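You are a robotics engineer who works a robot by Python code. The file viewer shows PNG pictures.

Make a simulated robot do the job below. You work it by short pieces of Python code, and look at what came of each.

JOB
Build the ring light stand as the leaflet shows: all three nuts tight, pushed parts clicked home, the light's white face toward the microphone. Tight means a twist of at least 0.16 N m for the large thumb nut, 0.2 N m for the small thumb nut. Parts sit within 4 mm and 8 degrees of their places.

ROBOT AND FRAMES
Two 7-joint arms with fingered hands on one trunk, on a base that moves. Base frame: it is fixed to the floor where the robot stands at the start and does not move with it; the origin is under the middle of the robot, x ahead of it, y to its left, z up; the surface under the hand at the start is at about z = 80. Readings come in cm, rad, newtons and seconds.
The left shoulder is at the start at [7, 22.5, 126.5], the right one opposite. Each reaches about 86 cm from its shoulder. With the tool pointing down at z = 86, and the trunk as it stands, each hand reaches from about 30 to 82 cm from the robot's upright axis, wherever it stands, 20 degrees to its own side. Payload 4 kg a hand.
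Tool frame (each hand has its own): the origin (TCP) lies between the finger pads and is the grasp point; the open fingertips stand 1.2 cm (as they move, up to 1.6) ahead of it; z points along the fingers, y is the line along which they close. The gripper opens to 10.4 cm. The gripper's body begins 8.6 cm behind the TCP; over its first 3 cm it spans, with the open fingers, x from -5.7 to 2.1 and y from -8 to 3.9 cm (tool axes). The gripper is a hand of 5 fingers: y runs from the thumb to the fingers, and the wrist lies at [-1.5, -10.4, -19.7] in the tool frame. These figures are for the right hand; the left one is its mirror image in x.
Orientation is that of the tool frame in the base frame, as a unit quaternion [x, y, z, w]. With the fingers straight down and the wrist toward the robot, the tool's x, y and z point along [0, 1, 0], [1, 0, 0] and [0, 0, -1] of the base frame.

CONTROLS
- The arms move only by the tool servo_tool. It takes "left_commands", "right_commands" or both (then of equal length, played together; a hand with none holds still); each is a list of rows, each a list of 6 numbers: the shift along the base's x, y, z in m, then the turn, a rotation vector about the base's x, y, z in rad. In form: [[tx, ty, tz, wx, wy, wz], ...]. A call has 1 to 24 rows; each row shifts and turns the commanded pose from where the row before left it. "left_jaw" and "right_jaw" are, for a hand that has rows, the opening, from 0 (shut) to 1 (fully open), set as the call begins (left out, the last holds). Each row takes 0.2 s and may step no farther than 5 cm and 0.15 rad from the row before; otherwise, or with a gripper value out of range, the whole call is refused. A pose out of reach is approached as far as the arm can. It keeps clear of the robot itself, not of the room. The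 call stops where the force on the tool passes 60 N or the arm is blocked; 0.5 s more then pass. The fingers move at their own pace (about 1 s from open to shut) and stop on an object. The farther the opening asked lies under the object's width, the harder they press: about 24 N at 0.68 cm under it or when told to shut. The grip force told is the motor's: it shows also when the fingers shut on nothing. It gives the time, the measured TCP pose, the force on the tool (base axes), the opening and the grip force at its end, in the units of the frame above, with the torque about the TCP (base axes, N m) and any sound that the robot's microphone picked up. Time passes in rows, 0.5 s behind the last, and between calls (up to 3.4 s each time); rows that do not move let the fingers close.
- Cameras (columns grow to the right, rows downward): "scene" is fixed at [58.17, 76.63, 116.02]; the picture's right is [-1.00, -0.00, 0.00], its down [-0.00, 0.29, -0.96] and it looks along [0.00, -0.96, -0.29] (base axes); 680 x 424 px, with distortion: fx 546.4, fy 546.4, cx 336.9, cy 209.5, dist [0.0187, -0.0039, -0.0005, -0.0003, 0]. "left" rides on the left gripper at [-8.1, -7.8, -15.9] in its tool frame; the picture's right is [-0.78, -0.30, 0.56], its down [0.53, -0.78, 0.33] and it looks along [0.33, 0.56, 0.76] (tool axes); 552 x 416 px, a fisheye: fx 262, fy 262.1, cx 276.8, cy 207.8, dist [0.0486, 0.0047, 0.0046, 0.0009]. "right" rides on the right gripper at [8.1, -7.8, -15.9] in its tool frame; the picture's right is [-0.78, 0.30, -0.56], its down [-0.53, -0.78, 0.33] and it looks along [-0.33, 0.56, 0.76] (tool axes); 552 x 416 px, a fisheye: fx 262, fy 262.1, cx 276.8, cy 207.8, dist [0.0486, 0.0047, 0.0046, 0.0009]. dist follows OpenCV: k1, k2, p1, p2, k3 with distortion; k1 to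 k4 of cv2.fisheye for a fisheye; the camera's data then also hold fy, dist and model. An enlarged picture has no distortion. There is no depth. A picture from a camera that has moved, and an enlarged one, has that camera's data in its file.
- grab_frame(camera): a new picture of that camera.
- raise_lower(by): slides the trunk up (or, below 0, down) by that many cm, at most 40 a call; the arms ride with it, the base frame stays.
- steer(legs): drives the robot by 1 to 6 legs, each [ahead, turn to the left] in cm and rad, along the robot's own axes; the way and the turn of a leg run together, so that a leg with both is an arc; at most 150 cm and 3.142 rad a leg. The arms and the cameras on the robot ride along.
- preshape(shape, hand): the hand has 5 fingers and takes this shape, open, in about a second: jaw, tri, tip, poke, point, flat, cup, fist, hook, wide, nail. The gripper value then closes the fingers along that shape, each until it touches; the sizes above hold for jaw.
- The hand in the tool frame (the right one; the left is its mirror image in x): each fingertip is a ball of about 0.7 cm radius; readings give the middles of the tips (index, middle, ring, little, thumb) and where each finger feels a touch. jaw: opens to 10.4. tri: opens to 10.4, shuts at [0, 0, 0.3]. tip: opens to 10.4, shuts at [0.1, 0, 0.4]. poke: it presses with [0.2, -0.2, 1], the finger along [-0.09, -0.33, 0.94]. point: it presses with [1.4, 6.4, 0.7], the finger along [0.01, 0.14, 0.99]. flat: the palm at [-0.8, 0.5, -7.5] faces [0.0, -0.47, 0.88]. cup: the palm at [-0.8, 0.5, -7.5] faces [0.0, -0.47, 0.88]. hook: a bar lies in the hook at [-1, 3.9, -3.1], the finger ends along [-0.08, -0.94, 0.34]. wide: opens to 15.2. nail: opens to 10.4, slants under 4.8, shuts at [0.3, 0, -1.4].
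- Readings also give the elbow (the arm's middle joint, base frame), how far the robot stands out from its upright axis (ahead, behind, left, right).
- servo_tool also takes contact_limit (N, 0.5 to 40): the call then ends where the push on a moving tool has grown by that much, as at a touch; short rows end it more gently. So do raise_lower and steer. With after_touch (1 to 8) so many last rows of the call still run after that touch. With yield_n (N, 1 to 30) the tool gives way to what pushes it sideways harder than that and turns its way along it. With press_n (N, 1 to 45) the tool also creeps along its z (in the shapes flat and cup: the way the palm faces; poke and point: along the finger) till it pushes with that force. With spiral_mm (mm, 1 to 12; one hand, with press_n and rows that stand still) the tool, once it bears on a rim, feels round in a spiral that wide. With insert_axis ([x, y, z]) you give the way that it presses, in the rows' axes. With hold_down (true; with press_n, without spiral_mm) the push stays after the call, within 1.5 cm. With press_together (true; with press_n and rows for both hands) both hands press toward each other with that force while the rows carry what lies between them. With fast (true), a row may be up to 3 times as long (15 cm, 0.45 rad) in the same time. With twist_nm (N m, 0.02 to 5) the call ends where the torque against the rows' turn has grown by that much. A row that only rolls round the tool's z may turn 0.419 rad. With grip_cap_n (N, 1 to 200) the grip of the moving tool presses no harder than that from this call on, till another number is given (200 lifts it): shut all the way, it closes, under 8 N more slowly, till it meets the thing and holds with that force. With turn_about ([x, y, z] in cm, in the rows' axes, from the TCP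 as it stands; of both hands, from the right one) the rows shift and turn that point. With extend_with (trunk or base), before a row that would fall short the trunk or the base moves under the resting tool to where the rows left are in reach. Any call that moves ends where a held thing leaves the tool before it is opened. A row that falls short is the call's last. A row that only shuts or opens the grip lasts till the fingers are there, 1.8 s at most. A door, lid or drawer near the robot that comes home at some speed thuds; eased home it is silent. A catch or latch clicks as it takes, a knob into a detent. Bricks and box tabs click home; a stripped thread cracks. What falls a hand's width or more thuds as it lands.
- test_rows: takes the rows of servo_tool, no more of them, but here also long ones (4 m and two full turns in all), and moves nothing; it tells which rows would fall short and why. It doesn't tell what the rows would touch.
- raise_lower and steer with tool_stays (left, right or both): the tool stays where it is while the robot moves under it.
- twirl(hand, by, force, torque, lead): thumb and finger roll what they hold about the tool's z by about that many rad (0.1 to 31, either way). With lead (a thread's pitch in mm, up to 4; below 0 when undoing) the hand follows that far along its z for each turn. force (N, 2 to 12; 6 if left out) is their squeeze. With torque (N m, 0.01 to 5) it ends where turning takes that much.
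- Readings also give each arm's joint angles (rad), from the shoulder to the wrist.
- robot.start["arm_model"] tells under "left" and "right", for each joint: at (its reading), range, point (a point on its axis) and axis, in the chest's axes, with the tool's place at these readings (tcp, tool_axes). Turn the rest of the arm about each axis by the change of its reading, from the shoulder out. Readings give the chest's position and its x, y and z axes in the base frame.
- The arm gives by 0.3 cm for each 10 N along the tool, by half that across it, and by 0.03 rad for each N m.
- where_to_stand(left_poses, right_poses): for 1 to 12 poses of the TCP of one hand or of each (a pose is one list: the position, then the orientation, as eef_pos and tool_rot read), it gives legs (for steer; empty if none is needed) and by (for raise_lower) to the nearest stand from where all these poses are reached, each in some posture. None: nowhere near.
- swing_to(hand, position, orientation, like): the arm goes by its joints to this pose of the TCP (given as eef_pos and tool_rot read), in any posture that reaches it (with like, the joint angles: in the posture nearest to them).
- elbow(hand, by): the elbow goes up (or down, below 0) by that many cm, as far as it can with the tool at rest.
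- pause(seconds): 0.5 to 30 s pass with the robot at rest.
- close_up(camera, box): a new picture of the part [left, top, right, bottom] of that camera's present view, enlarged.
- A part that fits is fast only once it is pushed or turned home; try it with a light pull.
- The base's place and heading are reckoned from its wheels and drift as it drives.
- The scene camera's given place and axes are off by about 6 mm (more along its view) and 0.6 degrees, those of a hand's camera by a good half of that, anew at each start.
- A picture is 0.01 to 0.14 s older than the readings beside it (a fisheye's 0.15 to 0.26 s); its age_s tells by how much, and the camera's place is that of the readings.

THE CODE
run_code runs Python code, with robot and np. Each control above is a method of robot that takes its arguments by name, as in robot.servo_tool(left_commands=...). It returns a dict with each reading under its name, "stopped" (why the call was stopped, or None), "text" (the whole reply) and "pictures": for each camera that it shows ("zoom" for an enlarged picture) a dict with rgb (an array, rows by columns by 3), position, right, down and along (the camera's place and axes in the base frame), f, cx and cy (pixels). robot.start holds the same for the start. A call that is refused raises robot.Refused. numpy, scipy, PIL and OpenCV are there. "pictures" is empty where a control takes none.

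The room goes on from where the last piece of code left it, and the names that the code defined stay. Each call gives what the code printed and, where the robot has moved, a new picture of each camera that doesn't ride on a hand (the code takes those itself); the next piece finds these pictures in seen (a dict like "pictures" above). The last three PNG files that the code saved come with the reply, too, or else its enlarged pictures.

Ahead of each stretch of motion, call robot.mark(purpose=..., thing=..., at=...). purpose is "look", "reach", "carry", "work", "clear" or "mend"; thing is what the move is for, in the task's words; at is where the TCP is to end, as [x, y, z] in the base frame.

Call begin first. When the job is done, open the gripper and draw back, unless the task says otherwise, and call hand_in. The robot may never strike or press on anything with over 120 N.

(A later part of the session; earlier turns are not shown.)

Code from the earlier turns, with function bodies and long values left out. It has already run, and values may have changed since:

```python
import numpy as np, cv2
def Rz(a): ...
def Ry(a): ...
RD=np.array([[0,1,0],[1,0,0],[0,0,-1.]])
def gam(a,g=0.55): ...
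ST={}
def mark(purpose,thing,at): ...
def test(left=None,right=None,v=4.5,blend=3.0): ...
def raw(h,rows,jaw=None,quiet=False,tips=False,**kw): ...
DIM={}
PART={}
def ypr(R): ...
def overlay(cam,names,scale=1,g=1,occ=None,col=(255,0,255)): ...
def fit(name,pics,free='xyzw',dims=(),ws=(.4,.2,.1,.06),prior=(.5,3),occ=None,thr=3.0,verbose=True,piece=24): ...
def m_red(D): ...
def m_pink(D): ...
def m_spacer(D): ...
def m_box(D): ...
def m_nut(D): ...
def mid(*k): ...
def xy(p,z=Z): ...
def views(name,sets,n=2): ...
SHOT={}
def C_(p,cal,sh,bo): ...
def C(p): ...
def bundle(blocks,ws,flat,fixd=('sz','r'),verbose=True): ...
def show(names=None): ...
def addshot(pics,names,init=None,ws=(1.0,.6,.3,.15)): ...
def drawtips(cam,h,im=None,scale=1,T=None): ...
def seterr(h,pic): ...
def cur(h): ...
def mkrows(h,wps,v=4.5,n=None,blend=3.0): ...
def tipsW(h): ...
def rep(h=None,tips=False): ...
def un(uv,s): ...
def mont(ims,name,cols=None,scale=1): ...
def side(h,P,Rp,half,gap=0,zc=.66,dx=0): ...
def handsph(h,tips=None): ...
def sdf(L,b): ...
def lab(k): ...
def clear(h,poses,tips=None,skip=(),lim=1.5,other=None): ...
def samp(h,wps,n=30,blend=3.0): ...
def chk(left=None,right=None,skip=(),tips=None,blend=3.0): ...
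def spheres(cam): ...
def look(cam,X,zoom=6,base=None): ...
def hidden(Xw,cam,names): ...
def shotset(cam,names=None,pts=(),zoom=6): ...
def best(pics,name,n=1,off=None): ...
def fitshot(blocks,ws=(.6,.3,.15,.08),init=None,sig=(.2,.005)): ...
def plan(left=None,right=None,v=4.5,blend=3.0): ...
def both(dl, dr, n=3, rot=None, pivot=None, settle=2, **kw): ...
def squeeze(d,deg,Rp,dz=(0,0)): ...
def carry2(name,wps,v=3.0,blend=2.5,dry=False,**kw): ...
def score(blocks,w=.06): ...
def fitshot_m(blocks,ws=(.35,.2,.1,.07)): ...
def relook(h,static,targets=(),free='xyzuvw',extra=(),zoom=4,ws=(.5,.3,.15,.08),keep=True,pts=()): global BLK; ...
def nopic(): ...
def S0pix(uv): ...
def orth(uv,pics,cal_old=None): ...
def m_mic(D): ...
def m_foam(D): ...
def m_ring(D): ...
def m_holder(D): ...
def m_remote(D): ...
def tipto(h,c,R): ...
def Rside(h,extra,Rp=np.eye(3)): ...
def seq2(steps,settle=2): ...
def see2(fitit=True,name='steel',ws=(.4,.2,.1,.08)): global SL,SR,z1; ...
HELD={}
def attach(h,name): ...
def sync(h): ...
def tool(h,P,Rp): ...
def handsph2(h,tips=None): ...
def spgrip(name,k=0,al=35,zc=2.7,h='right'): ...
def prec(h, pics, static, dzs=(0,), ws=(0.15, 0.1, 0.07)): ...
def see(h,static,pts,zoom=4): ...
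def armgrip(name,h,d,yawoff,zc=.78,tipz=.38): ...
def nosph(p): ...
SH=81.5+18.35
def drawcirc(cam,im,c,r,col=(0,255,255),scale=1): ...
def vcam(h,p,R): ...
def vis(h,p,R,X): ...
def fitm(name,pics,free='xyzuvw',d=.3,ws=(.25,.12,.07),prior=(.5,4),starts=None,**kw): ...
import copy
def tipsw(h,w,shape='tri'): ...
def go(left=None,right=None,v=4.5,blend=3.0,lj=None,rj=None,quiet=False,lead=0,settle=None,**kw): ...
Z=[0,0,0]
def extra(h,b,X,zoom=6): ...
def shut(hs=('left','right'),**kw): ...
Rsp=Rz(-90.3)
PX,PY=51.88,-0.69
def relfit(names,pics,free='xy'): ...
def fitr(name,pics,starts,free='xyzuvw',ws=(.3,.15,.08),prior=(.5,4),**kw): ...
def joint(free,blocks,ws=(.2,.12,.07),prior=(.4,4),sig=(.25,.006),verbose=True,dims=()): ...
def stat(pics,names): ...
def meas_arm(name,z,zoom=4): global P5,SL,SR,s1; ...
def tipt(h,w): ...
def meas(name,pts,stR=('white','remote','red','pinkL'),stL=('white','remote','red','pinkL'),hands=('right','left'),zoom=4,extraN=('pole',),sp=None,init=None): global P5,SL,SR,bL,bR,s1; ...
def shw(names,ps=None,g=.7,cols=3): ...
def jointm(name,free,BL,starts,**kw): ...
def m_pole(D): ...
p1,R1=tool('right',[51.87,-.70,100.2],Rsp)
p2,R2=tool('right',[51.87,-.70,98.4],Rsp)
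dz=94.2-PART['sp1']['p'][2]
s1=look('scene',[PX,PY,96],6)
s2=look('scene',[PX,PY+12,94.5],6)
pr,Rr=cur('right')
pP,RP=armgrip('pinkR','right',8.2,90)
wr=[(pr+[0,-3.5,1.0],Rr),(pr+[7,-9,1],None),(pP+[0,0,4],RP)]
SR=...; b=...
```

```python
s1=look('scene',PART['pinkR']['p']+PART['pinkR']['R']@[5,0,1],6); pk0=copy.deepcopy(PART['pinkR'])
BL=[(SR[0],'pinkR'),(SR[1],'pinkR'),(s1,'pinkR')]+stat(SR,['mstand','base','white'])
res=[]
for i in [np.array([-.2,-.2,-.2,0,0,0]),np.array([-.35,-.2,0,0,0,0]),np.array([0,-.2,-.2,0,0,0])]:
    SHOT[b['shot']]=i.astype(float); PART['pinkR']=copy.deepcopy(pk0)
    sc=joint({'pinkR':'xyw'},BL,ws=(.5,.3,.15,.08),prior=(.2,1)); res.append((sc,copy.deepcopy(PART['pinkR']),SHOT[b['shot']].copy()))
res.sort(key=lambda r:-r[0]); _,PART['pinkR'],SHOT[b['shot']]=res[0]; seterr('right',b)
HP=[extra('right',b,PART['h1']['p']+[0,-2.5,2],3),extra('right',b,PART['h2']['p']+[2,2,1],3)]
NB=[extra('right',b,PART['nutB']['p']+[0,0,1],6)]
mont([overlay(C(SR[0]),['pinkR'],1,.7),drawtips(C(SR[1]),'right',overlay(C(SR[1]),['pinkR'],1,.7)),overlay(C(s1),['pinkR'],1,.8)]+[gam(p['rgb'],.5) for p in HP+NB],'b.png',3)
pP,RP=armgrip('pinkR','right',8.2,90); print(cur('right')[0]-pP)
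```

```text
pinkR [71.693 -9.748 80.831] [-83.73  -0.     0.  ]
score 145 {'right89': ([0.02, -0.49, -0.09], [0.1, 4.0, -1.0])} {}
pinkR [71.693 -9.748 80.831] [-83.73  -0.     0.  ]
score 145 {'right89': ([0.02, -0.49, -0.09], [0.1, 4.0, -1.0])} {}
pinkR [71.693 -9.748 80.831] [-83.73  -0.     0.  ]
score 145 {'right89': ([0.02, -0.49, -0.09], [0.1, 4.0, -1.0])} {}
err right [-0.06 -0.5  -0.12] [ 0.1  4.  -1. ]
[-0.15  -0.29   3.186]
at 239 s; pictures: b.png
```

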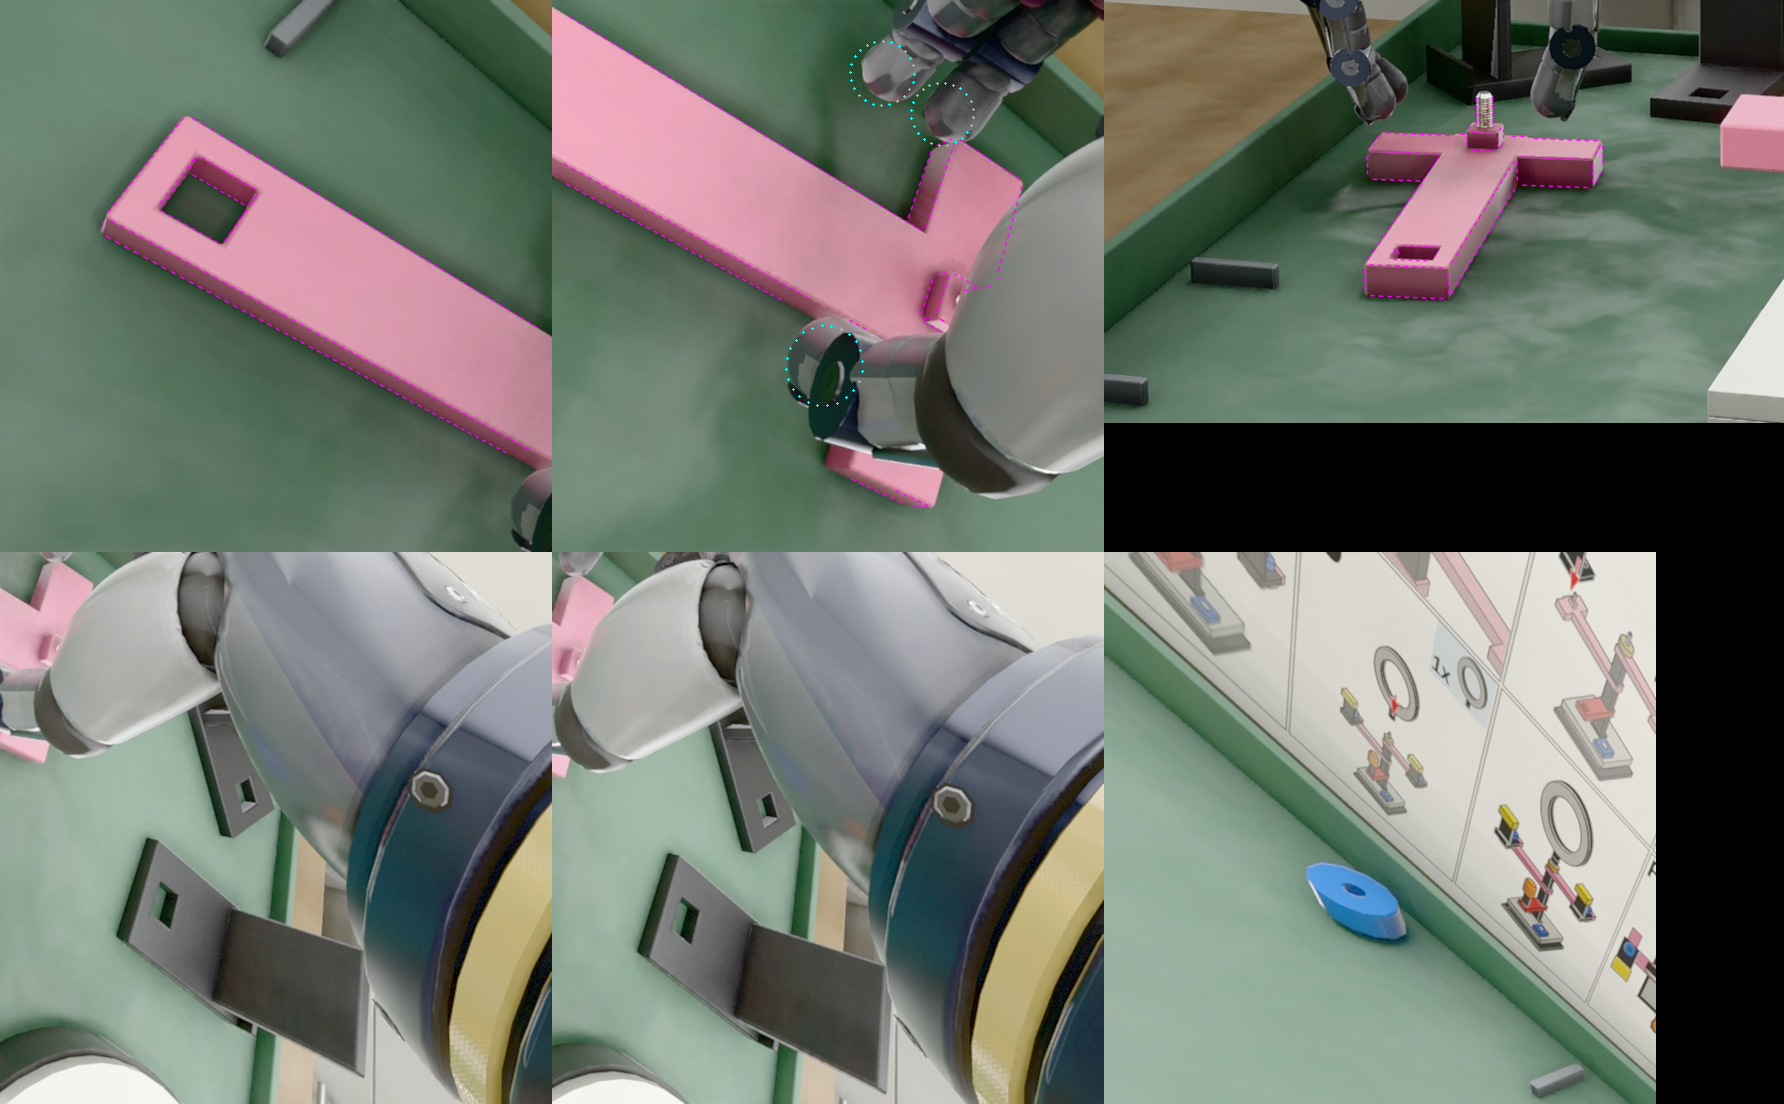

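```python
go(None,[(pP+[0,0,1.5],RP),(pP,RP)],v=1.1,blend=.5,contact_limit=5,settle=1)
if not ST['r']['stopped']: shut(['right'])
old=SHOT[b['shot']].copy()
b,SR=shotset('right',['mstand','base'],pts=[PART['pinkR']['p']+PART['pinkR']['R']@[d,0,1] for d in (2,9)],zoom=4); SHOT[b['shot']]=old
s1=look('scene',PART['pinkR']['p']+PART['pinkR']['R']@[5,0,1],6)
joint({'pinkR':'xyw'},[(SR[0],'pinkR'),(SR[1],'pinkR'),(s1,'pinkR')]+stat(SR,['mstand','base']),ws=(.4,.25,.15,.08),prior=(.2,2)); seterr('right',b)
mont([overlay(C(SR[0]),['pinkR'],1,.7),drawtips(C(SR[1]),'right',overlay(C(SR[1]),['pinkR'],1,.7)),drawtips(C(s1),'right',overlay(C(s1),['pinkR'],1,.8))],'b.png',3)
print((tipsW('right')-PART['pinkR']['p'])@PART['pinkR']['R'])
```

```text
right p [ 72.71 -18.11  82.15] ypr [ 6.1 -0.1  0.1] F [-0.3  1.8  0.3] M [ 0.03  0.02 -0.03] w 4.66 g 0.1 q [ 1.16  0.56 -1.74  1.26  0.68 -0.67  1.12] el [ 42. -38. 116.]
   t: 241.5 | left_mean force: [-0.04, 0.0, -0.34] | left_touch: [[0.11, 1.68, 0.37], -, -, -, [-0.01, -1.43, 0.17]] | right_mean force: [0.45, 0.05, 0.07] | right joints allow a turn about the tool's z of: [1.571, -0.349] | chest position: [7.94, -1.84, 128.34]
right p [ 72.69 -18.1   82.16] ypr [ 6.2 -0.2  0.1] F [ 0.4 -0.3  0.1] M [0.01 0.01 0.01] w 2.25 g 23.7 q [ 1.16  0.56 -1.74  1.26  0.68 -0.67  1.12] el [ 42. -38. 116.]
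  tips [[0.94, 1.71, 0.45], [-0.9, 1.81, 0.39], [-2.36, -0.69, -5.71], [-3.56, -0.81, -6.46], [-0.03, -2.06, 0.34]]
   t: 243.0 | left_mean force: [0.16, -0.13, -0.72] | left_touch: [[0.05, 1.63, 0.46], -, -, -, [0.01, -1.46, 0.18]] | right_mean force: [0.04, -0.23, 0.23] | right_touch: [[0.93, 1.24, 0.38], [-0.87, 1.3, 0.38], -, -, [0.02, -1.49, 0.29]] | right joints allow a turn about the tool's z of: [1.571, -0.349] | chest position: [7.94, -1.85, 128.34]
pinkR [71.608 -9.769 80.831] [-83.  -0.   0.]
score 129 {'right90': ([0.03, -0.53, -0.04], [-0.3, -0.5, 0.9])} {}
err right [ 0.04 -0.52 -0.03] [-0.3 -0.5  0.9]
[[ 7.517  1.883  0.982]
 [ 9.358  1.96   1.04 ]
 [10.797 -0.602  7.119]
 [11.997 -0.742  7.867]
 [ 8.442 -1.899  1.063]]
at 243 s; pictures: scene, b.png
```

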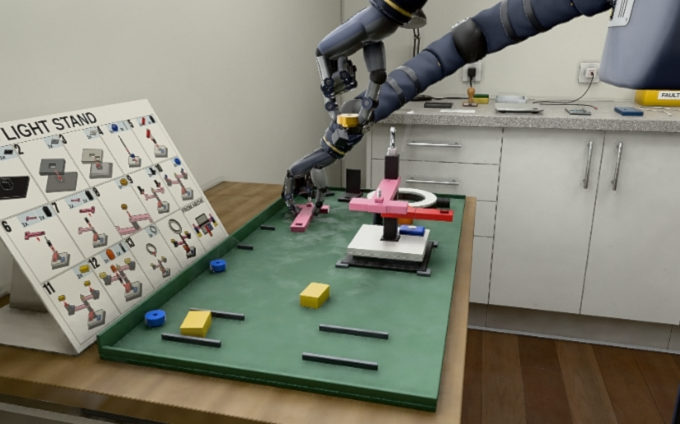

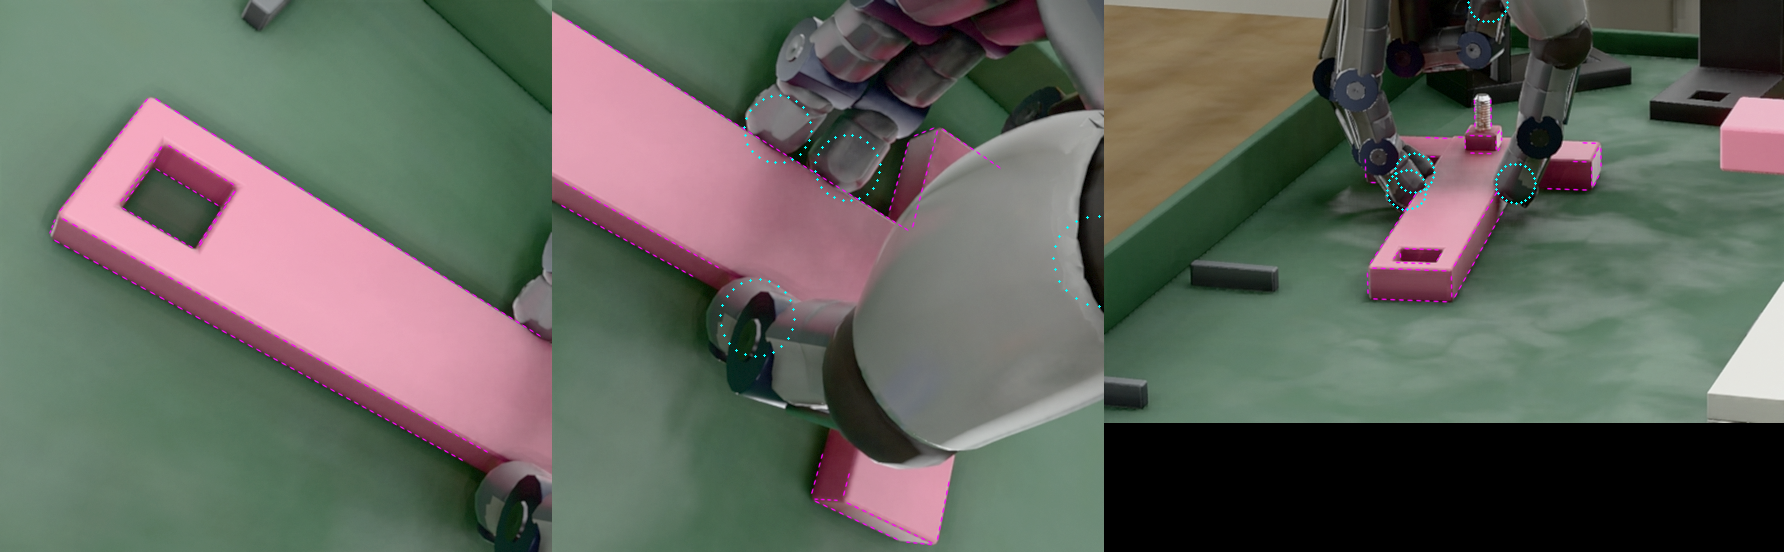

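```python
mark('mend','right pink arm',cur('right')[0]-[0,0,.3])
raw('right',[Z,Z,[0,.1,-.15],[0,.08,-.13],Z],jaw=3.5/10.4,contact_limit=5,quiet=True)
shut(['right'])
old=SHOT[b['shot']].copy()
b,SR=shotset('right',['mstand','base'],pts=[PART['pinkR']['p']+PART['pinkR']['R']@[d,0,1] for d in (2,9)],zoom=4); SHOT[b['shot']]=old
s1=look('scene',PART['pinkR']['p']+PART['pinkR']['R']@[5,0,1],6)
joint({'pinkR':'xyw'},[(SR[0],'pinkR'),(SR[1],'pinkR'),(s1,'pinkR')]+stat(SR,['mstand','base']),ws=(.4,.25,.15,.08),prior=(.2,2)); seterr('right',b)
print((tipsW('right')-PART['pinkR']['p'])@PART['pinkR']['R'])
attach('right','pinkR'); Rpr=Rz(-90.3)
pT,RT=tool('right',[PX,PY,104.2],Rpr); pT=pT+[0,-.35,0]; print(pT,ypr(RT@RD.T))
pr,Rr=cur('right')
wr=[(pr+[0,0,5],Rr),(np.array([60,-13,104.5]),None),(pT+[1.5,-1.2,.9],RT),(pT,RT)]
chk(None,wr); test(None,wr); nopic()
```

```text
right p [ 72.77 -17.81  81.92] ypr [ 6.2 -0.4  0.1] F [ 0.1 -0.7  0.6] M [ 0.03 -0.   -0.01] w 2.01 g 24.1 q [ 1.15  0.56 -1.74  1.25  0.67 -0.67  1.12] el [ 42. -38. 116.]
  tips [[0.98, 1.72, 0.42], [-0.86, 1.74, 0.53], [-2.47, -0.79, -6.0], [-3.62, -0.76, -6.51], [0.05, -2.01, 0.33]]
   t: 246.3 | left_mean force: [0.02, -0.03, -0.36] | left_touch: [[0.03, 1.58, 0.37], -, -, -, [0.03, -1.4, 0.23]] | right_mean force: [-0.16, -0.05, 0.49] | right_touch: [[0.82, 1.3, 0.44], [-0.91, 1.28, 0.45], -, -, [0.07, -1.44, 0.26]] | right joints allow a turn about the tool's z of: [1.571, -0.349] | chest position: [7.93, -1.84, 128.34]
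pinkR [71.662 -9.796 80.831] [-83.34  -0.     0.  ]
score 127 {'right91': ([-0.21, -0.53, -0.23], [-0.4, -2.6, -1.7])} {}
err right [-0.18 -0.55 -0.21] [-0.4 -2.6 -1.7]
[[ 7.124  1.682  0.51 ]
 [ 8.964  1.685  0.398]
 [10.555 -0.924  6.902]
 [11.706 -0.91   7.411]
 [ 8.016 -2.058  0.564]]
[ 51.786  -9.126 105.113] [-0.878 -0.545  0.066]
clear right {'pole': (0.94, 'held', 29), 'floor': (-0.3, 'middle8', 0)}
13 rows: every row is in reach
right fingertips at the last pose, as now bent (base frame): [[50.4, -20.0, 105.1], [50.0, -21.7, 105.1], [47.1, -22.7, 111.4], [46.8, -23.7, 112.0], [46.6, -19.9, 105.1]]
at 246 s; pictures: scene
```

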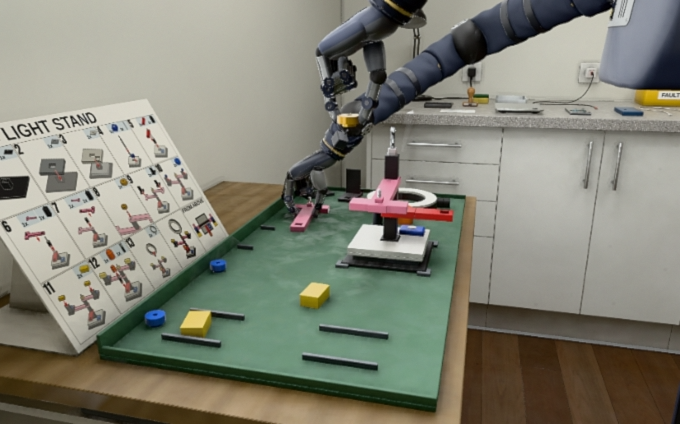

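```python
mark('carry','right pink arm',pT+[0,.35,-5.5])
go(None,wr)
sync('right')
PART['pinkL']['p']=np.array([PX,PY,93.5]); PART['pinkL']['R']=Rz(90.5)@Ry(3.3)
s2=look('scene',[PX,PY+12,93.8],6); s1=look('scene',[PX,PY,96],6); fit('pinkL',[s1,s2],'xzuvw',ws=(.3,.15,.08))
sR=look('scene',[PX-5,PY,89],6); fit('red',[sR],'zv',ws=(.3,.15,.08))
oldL=SHOT[bL['shot']].copy()
BL=meas('pinkR',[[PX,PY,104],[PX,PY-5,105]],init={'left':oldL,'right':np.array([.05,-.15,-.15,0,0,0])},extraN=('pole',))
seterr('right',bR); sync('right'); q=PART['pinkR']['p'].copy(); Rq=PART['pinkR']['R'].copy(); show(['pinkR'])
jointm('pinkR','xyzuvw',BL,[(q+d,Rq) for d in ([0,0,0],[0,0,.25],[.25,0,0],[-.25,0,0])],ws=(.35,.2,.12,.07))
shw(['pinkR','pole','pinkL'])
```

```text
right p [ 51.78  -9.2  105.12] ypr [-0.8 -0.5 -0.1] F [ 1.1  0.9 -0.5] M [-0.01 -0.02 -0.01] w 2.01 g 23.9 q [ 1.5   0.66 -1.62  2.33  0.81 -1.62  1.68] el [ 43. -41. 126.]
   t: 249.5 | left_mean force: [-0.24, -0.06, -0.54] | left_touch: [[0.1, 1.58, 0.41], -, -, -, [-0.03, -1.34, 0.22]] | right_mean force: [0.04, 0.24, -0.46] | right_touch: [[0.88, 1.33, 0.47], [-0.92, 1.33, 0.4], -, -, [0.02, -1.49, 0.28]] | right joints allow a turn about the tool's z of: [1.396, -4.363] | chest position: [7.88, -1.79, 128.2]
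pinkL [51.778 -0.69  93.782] ypr [90.32  3.9  -0.17] {} n [48, 91] med [0.41, 0.73] sd [0.02  0.042 0.003 0.002 0.002]
red [51.861 -0.7   88.206] ypr [179.7    0.24  -0.  ] {} n [51] med [0.43] sd [0.009 0.001]
err right [ 0.05 -0.15 -0.15] [0. 0. 0.]
pinkR [ 52.08  -0.72 104.24] [-90.2  -0.2  -0.2]
492 [ 51.62  -0.86 104.32] [-88.8   0.3   0.2]
420 [ 51.82  -0.82 104.09] [-89.3  -0.9   0.5]
386 [ 51.87  -0.85 104.33] [-89.    0.3   0.2]
368 [ 52.15  -0.83 104.34] [-91.6   0.1  -2.3]
{'left93': ([-0.15, 0.04, -0.13], [-0.2, -3.8, -2.3]), 'right92': ([-0.13, -0.11, -0.1], [-6.7, -2.6, -1.1])}
at 250 s; pictures: scene, b.png
```

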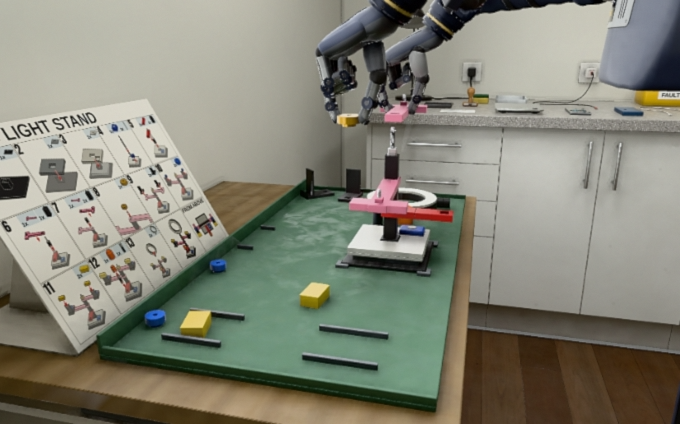

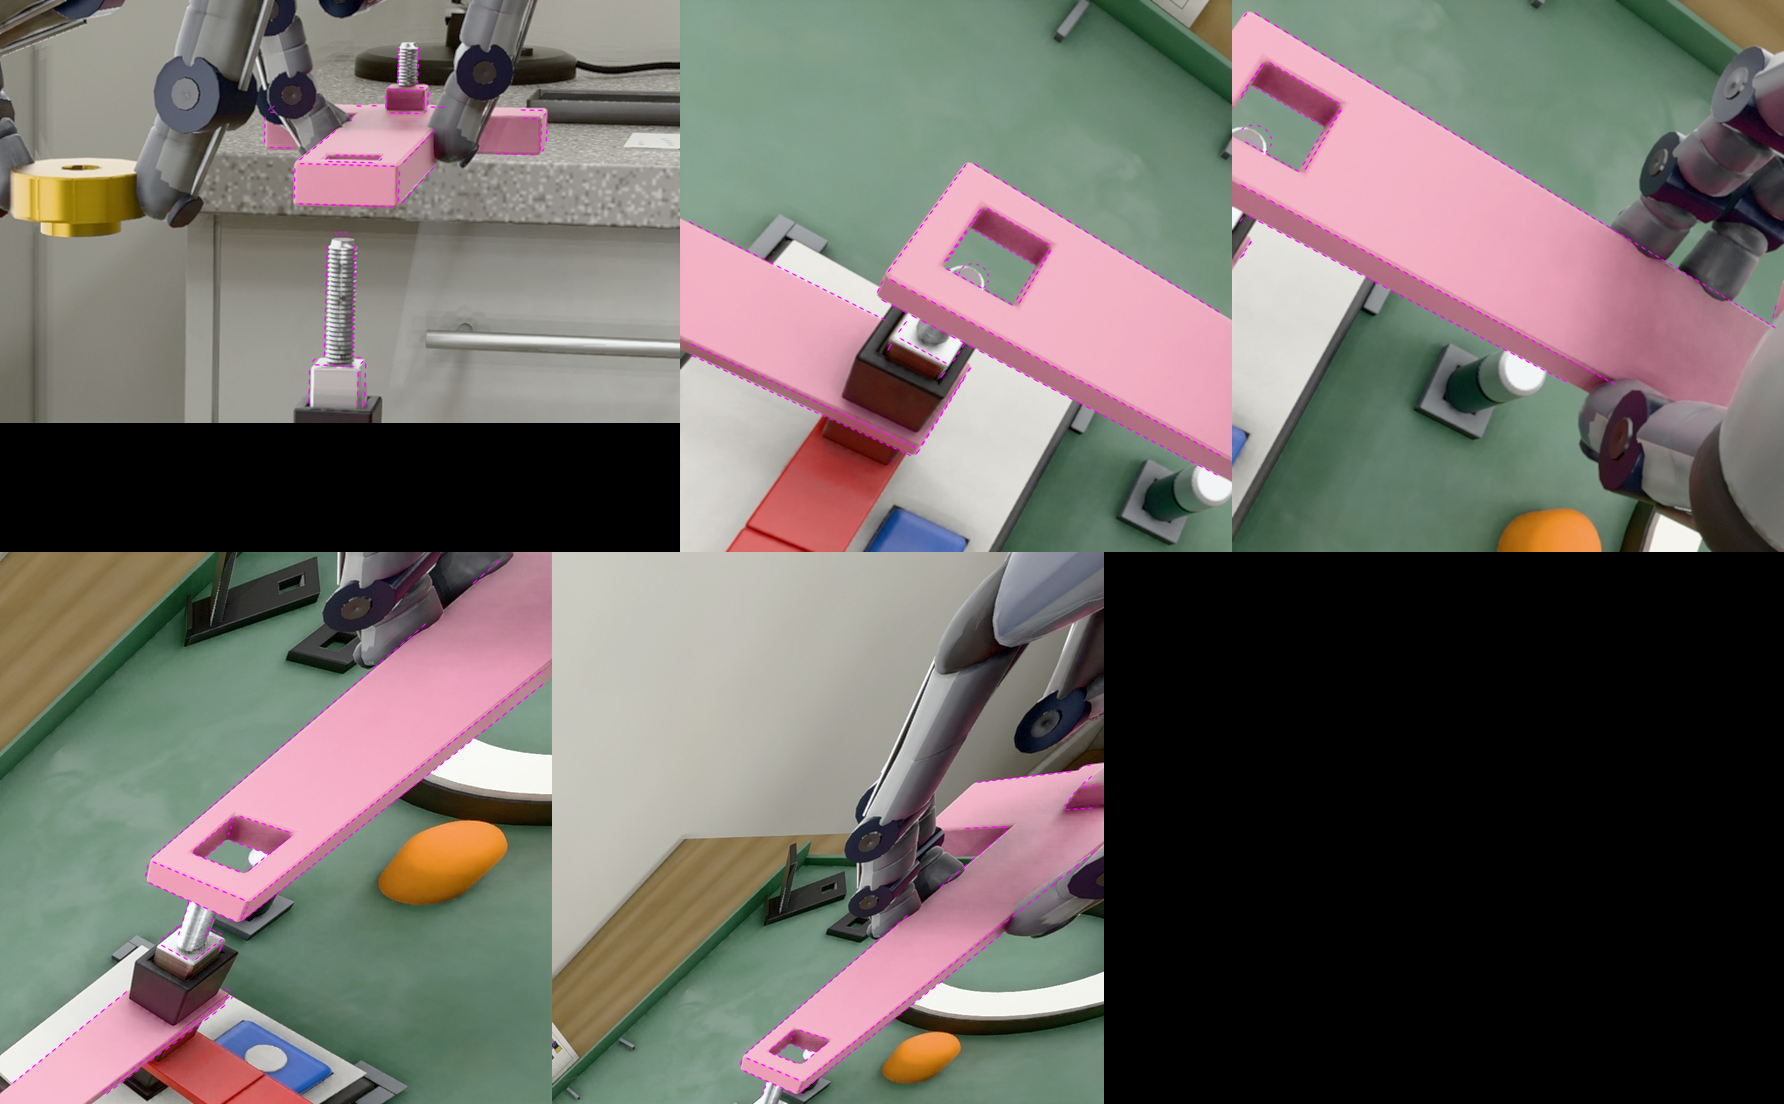

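```python
DIM['pole']['sz']=103.27-81.5
seterr('right',bR); attach('right','pinkR')
p1,R1=tool('right',[PX,PY,103.8],Rpr); p2,R2=tool('right',[PX,PY,SH+.4],Rpr)
go(None,[(p1,R1),(p2,R2)],v=.9,blend=.3,contact_limit=4)
sync('right'); show(['pinkR']); q=PART['pinkR']['p'].copy(); Rq=PART['pinkR']['R'].copy()
BL=meas('pinkR',[[PX,PY,101.5],[PX,PY-5,101]],init={'left':SHOT[bL['shot']],'right':SHOT[bR['shot']]},extraN=('pole',))
jointm('pinkR','xyzuvw',BL,[(q+d,Rq) for d in ([0,0,0],[0,.2,0],[.2,0,0],[-.2,0,0],[0,-.2,0])],ws=(.3,.2,.12,.07))
shw(['pinkR','pole'])
```

```text
err right [-0.1  -0.23 -0.03] [-6.7 -2.6 -1.1]
right p [ 51.93  -8.59 101.29] ypr [-2.  -0.6 -0.3] F [-0.9  0.1  0. ] M [ 0.01  0.02 -0.03] w 2.01 g 24.4 q [ 1.43  0.64 -1.7   2.29  0.69 -1.59  1.73] el [ 43. -40. 124.]
   t: 252.3 | left_mean force: [-0.09, 0.03, -0.6] | left_touch: [[0.07, 1.65, 0.44], -, -, -, [-0.19, -1.36, 0.15]] | right_mean force: [0.05, 0.24, -0.82] | right_touch: [[0.92, 1.26, 0.42], [-0.9, 1.27, 0.26], -, -, [0.14, -1.51, 0.36]] | right joints allow a turn about the tool's z of: [1.396, -4.538] | chest position: [7.88, -1.87, 128.32]
pinkR [ 51.86  -0.56 100.34] [-90.1   0.5   0.3]
509 [ 51.99  -0.6  100.29] [-91.4   0.   -0. ]
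506 [ 51.99  -0.6  100.28] [-91.3   0.3   0.1]
506 [ 51.99  -0.6  100.28] [-91.3   0.3   0.1]
506 [ 51.99  -0.59 100.29] [-91.3   0.3   0.1]
387 [ 51.73  -0.57 100.3 ] [-89.7   0.1   3.7]
{'right94': ([-0.18, -0.15, -0.05], [-2.1, -3.7, 1.6]), 'left95': ([-0.21, 0.01, -0.1], [1.2, -5.9, -3.3])}
at 252 s; pictures: scene, b.png
```

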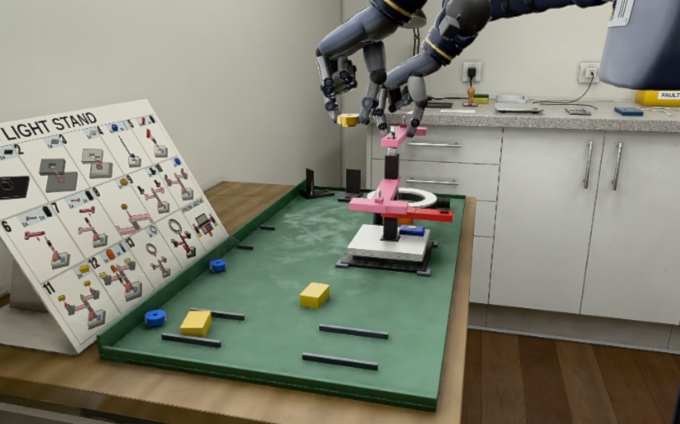

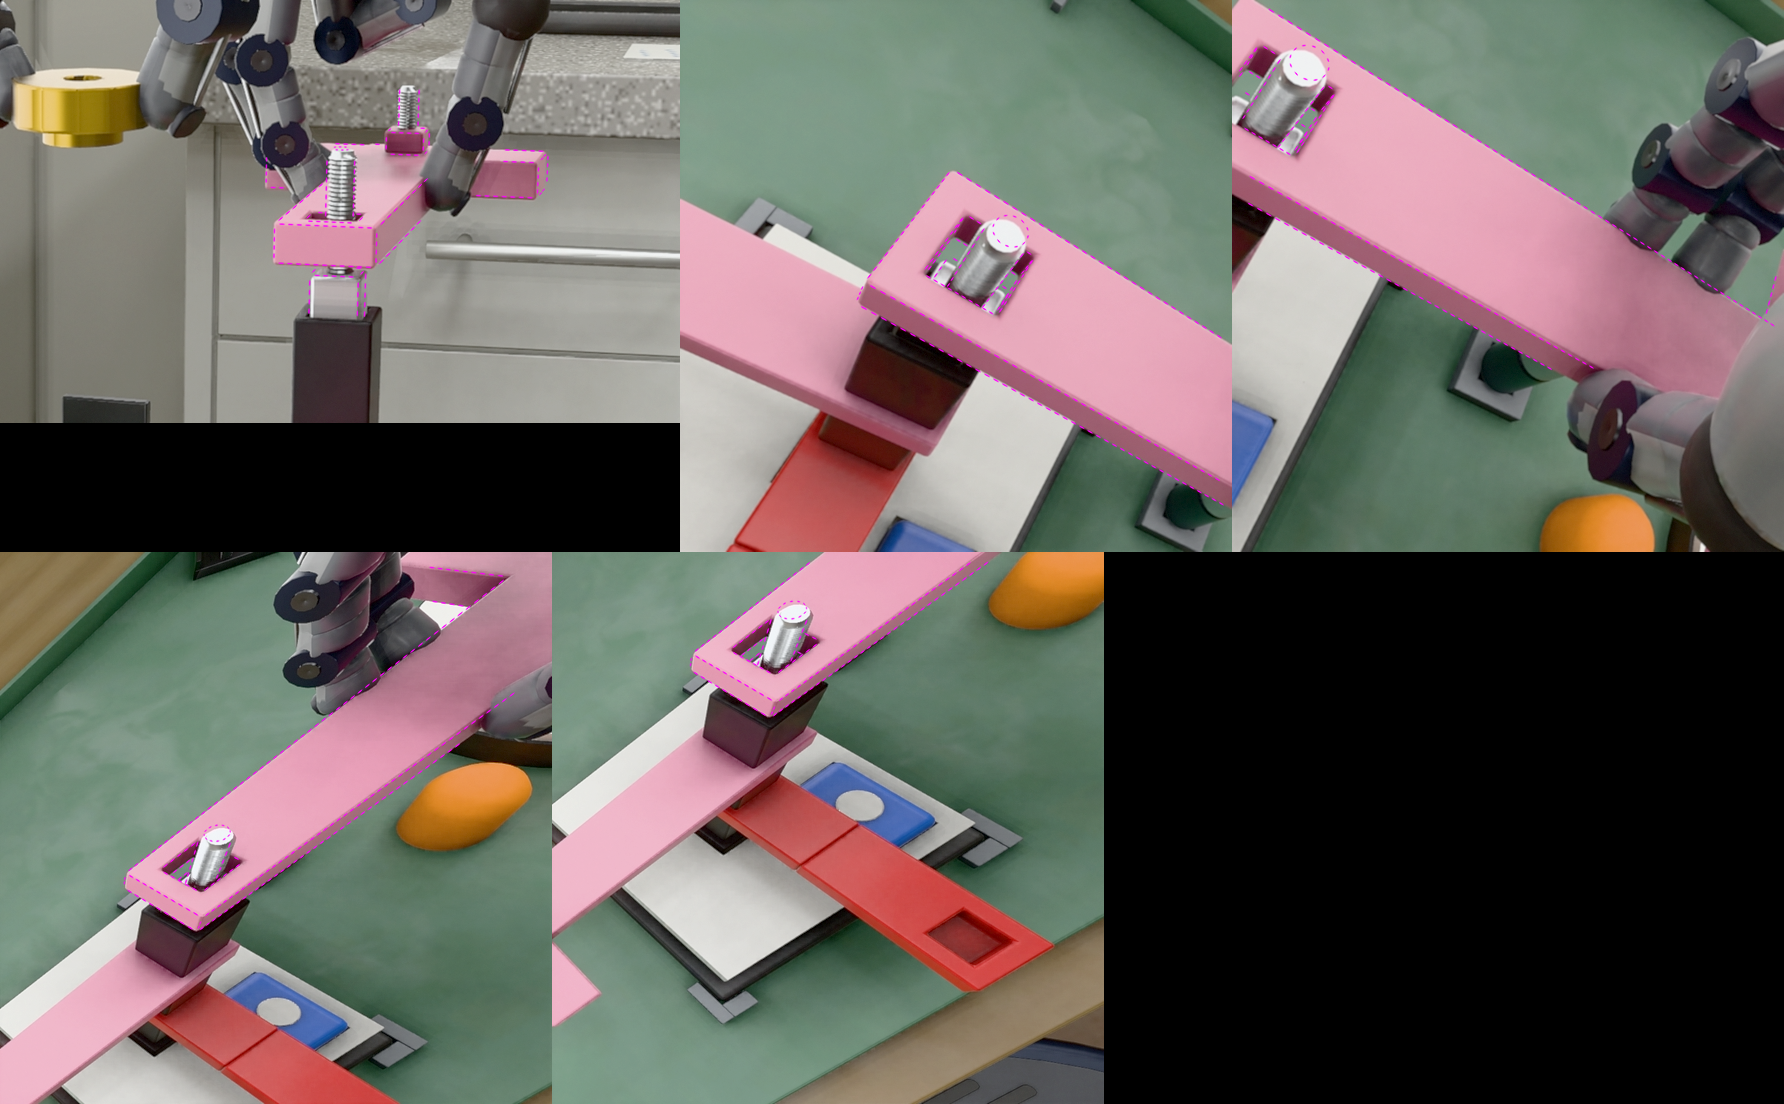

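```python
attach('right','pinkR')
p1,R1=tool('right',[PX-.02,PY,100.15],Rpr); p2,R2=tool('right',[PX-.02,PY,98.68],Rpr)
go(None,[(p1,R1),(p2,R2)],v=.4,blend=.05,contact_limit=3)
sync('right'); show(['pinkR']); q=PART['pinkR']['p'].copy(); Rq=PART['pinkR']['R'].copy()
BL=meas('pinkR',[[PX,PY,100.5],[PX,PY-5,100]],init={'left':SHOT[bL['shot']],'right':SHOT[bR['shot']]},extraN=('pole',))
jointm('pinkR','xyzuvw',BL,[(q,Rq),(q+[0,0,.4],Rq@Ry(3)),([PX,PY,99.86],Rq@Ry(np.degrees((99.86-q[2])/8.2)))],ws=(.3,.2,.12,.07))
shw(['pinkR','pole'])
```

```text
right p [51.8  -8.88 99.74] ypr [-1.2 -0.6 -0.4] F [-0.1  0.4 -1.1] M [ 0.04 -0.    0.02] w 2.01 g 24.1 q [ 1.39  0.65 -1.73  2.28  0.64 -1.56  1.72] el [ 42. -41. 123.]
   t: 255.1 | left_mean force: [-0.18, 0.24, -0.74] | left_touch: [[0.09, 1.59, 0.36], -, -, -, [-0.02, -1.36, 0.22]] | right_mean force: [-0.03, 0.43, -0.46] | right_touch: [[0.93, 1.32, 0.38], [-0.88, 1.36, 0.39], -, -, [0.0, -1.47, 0.26]] | right joints allow a turn about the tool's z of: [1.396, -4.363] | chest position: [7.89, -1.85, 128.32]
pinkR [51.75 -0.89 98.73] [-90.6  -0.1  -0.1]
493 [51.78 -0.67 98.81] [-90.    1.   -0.1]
405 [51.82 -1.2  98.77] [-89.6   1.7  -2.6]
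362 [51.94 -0.62 99.88] [-90.9   8.9  -2.4]
{'left97': ([-0.03, 0.09, -0.09], [0.5, -6.8, -3.1]), 'right96': ([0.01, -0.14, -0.1], [-6.6, -1.8, -1.6])}
at 255 s; pictures: scene, b.png
```

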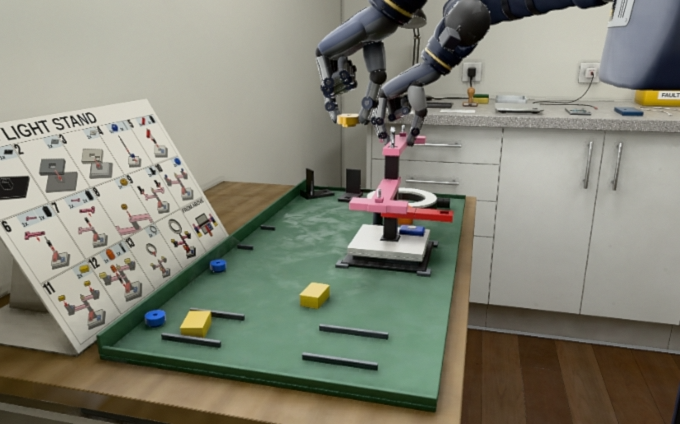

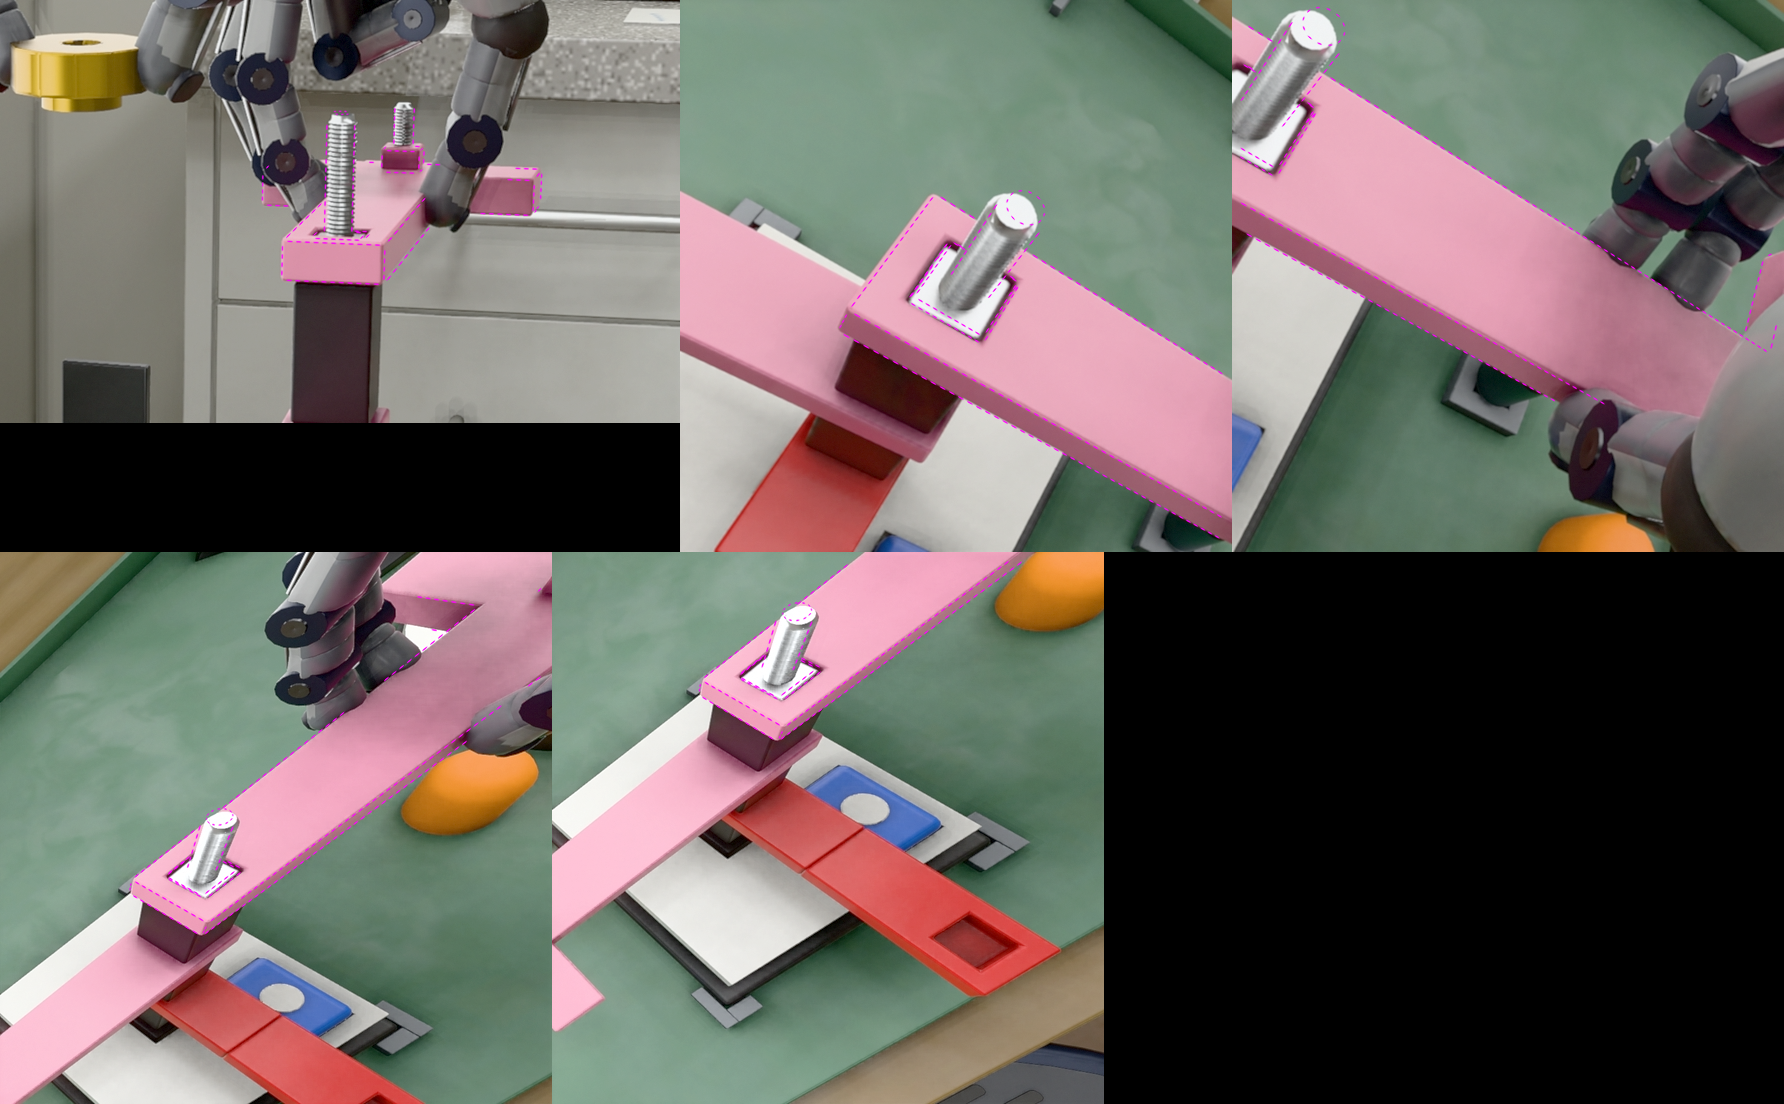

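```python
seterr('left',bL); seterr('right',bR)
hs=look('scene',[71,-35,84],6); hs['occ']=list(PART)
hl=extra('left',bL,[71,-35,83],6)
mont([cv2.resize(overlay(C(hs),['h1','h2'],1,.5),None,fx=1.6,fy=1.6,interpolation=cv2.INTER_CUBIC),overlay(C(hl),['h1','h2'],1,.5),overlay(C(HP[0]),['h1','h2'],1,.5),gam(hs['rgb'],.45),gam(hl['rgb'],.45)],'b.png',2)
```

```text
err left [ 0.09  0.07 -0.02] [ 0.5 -6.8 -3.1]
err right [ 0.03 -0.26 -0.03] [-6.6 -1.8 -1.6]
at 255 s; pictures: b.png
```

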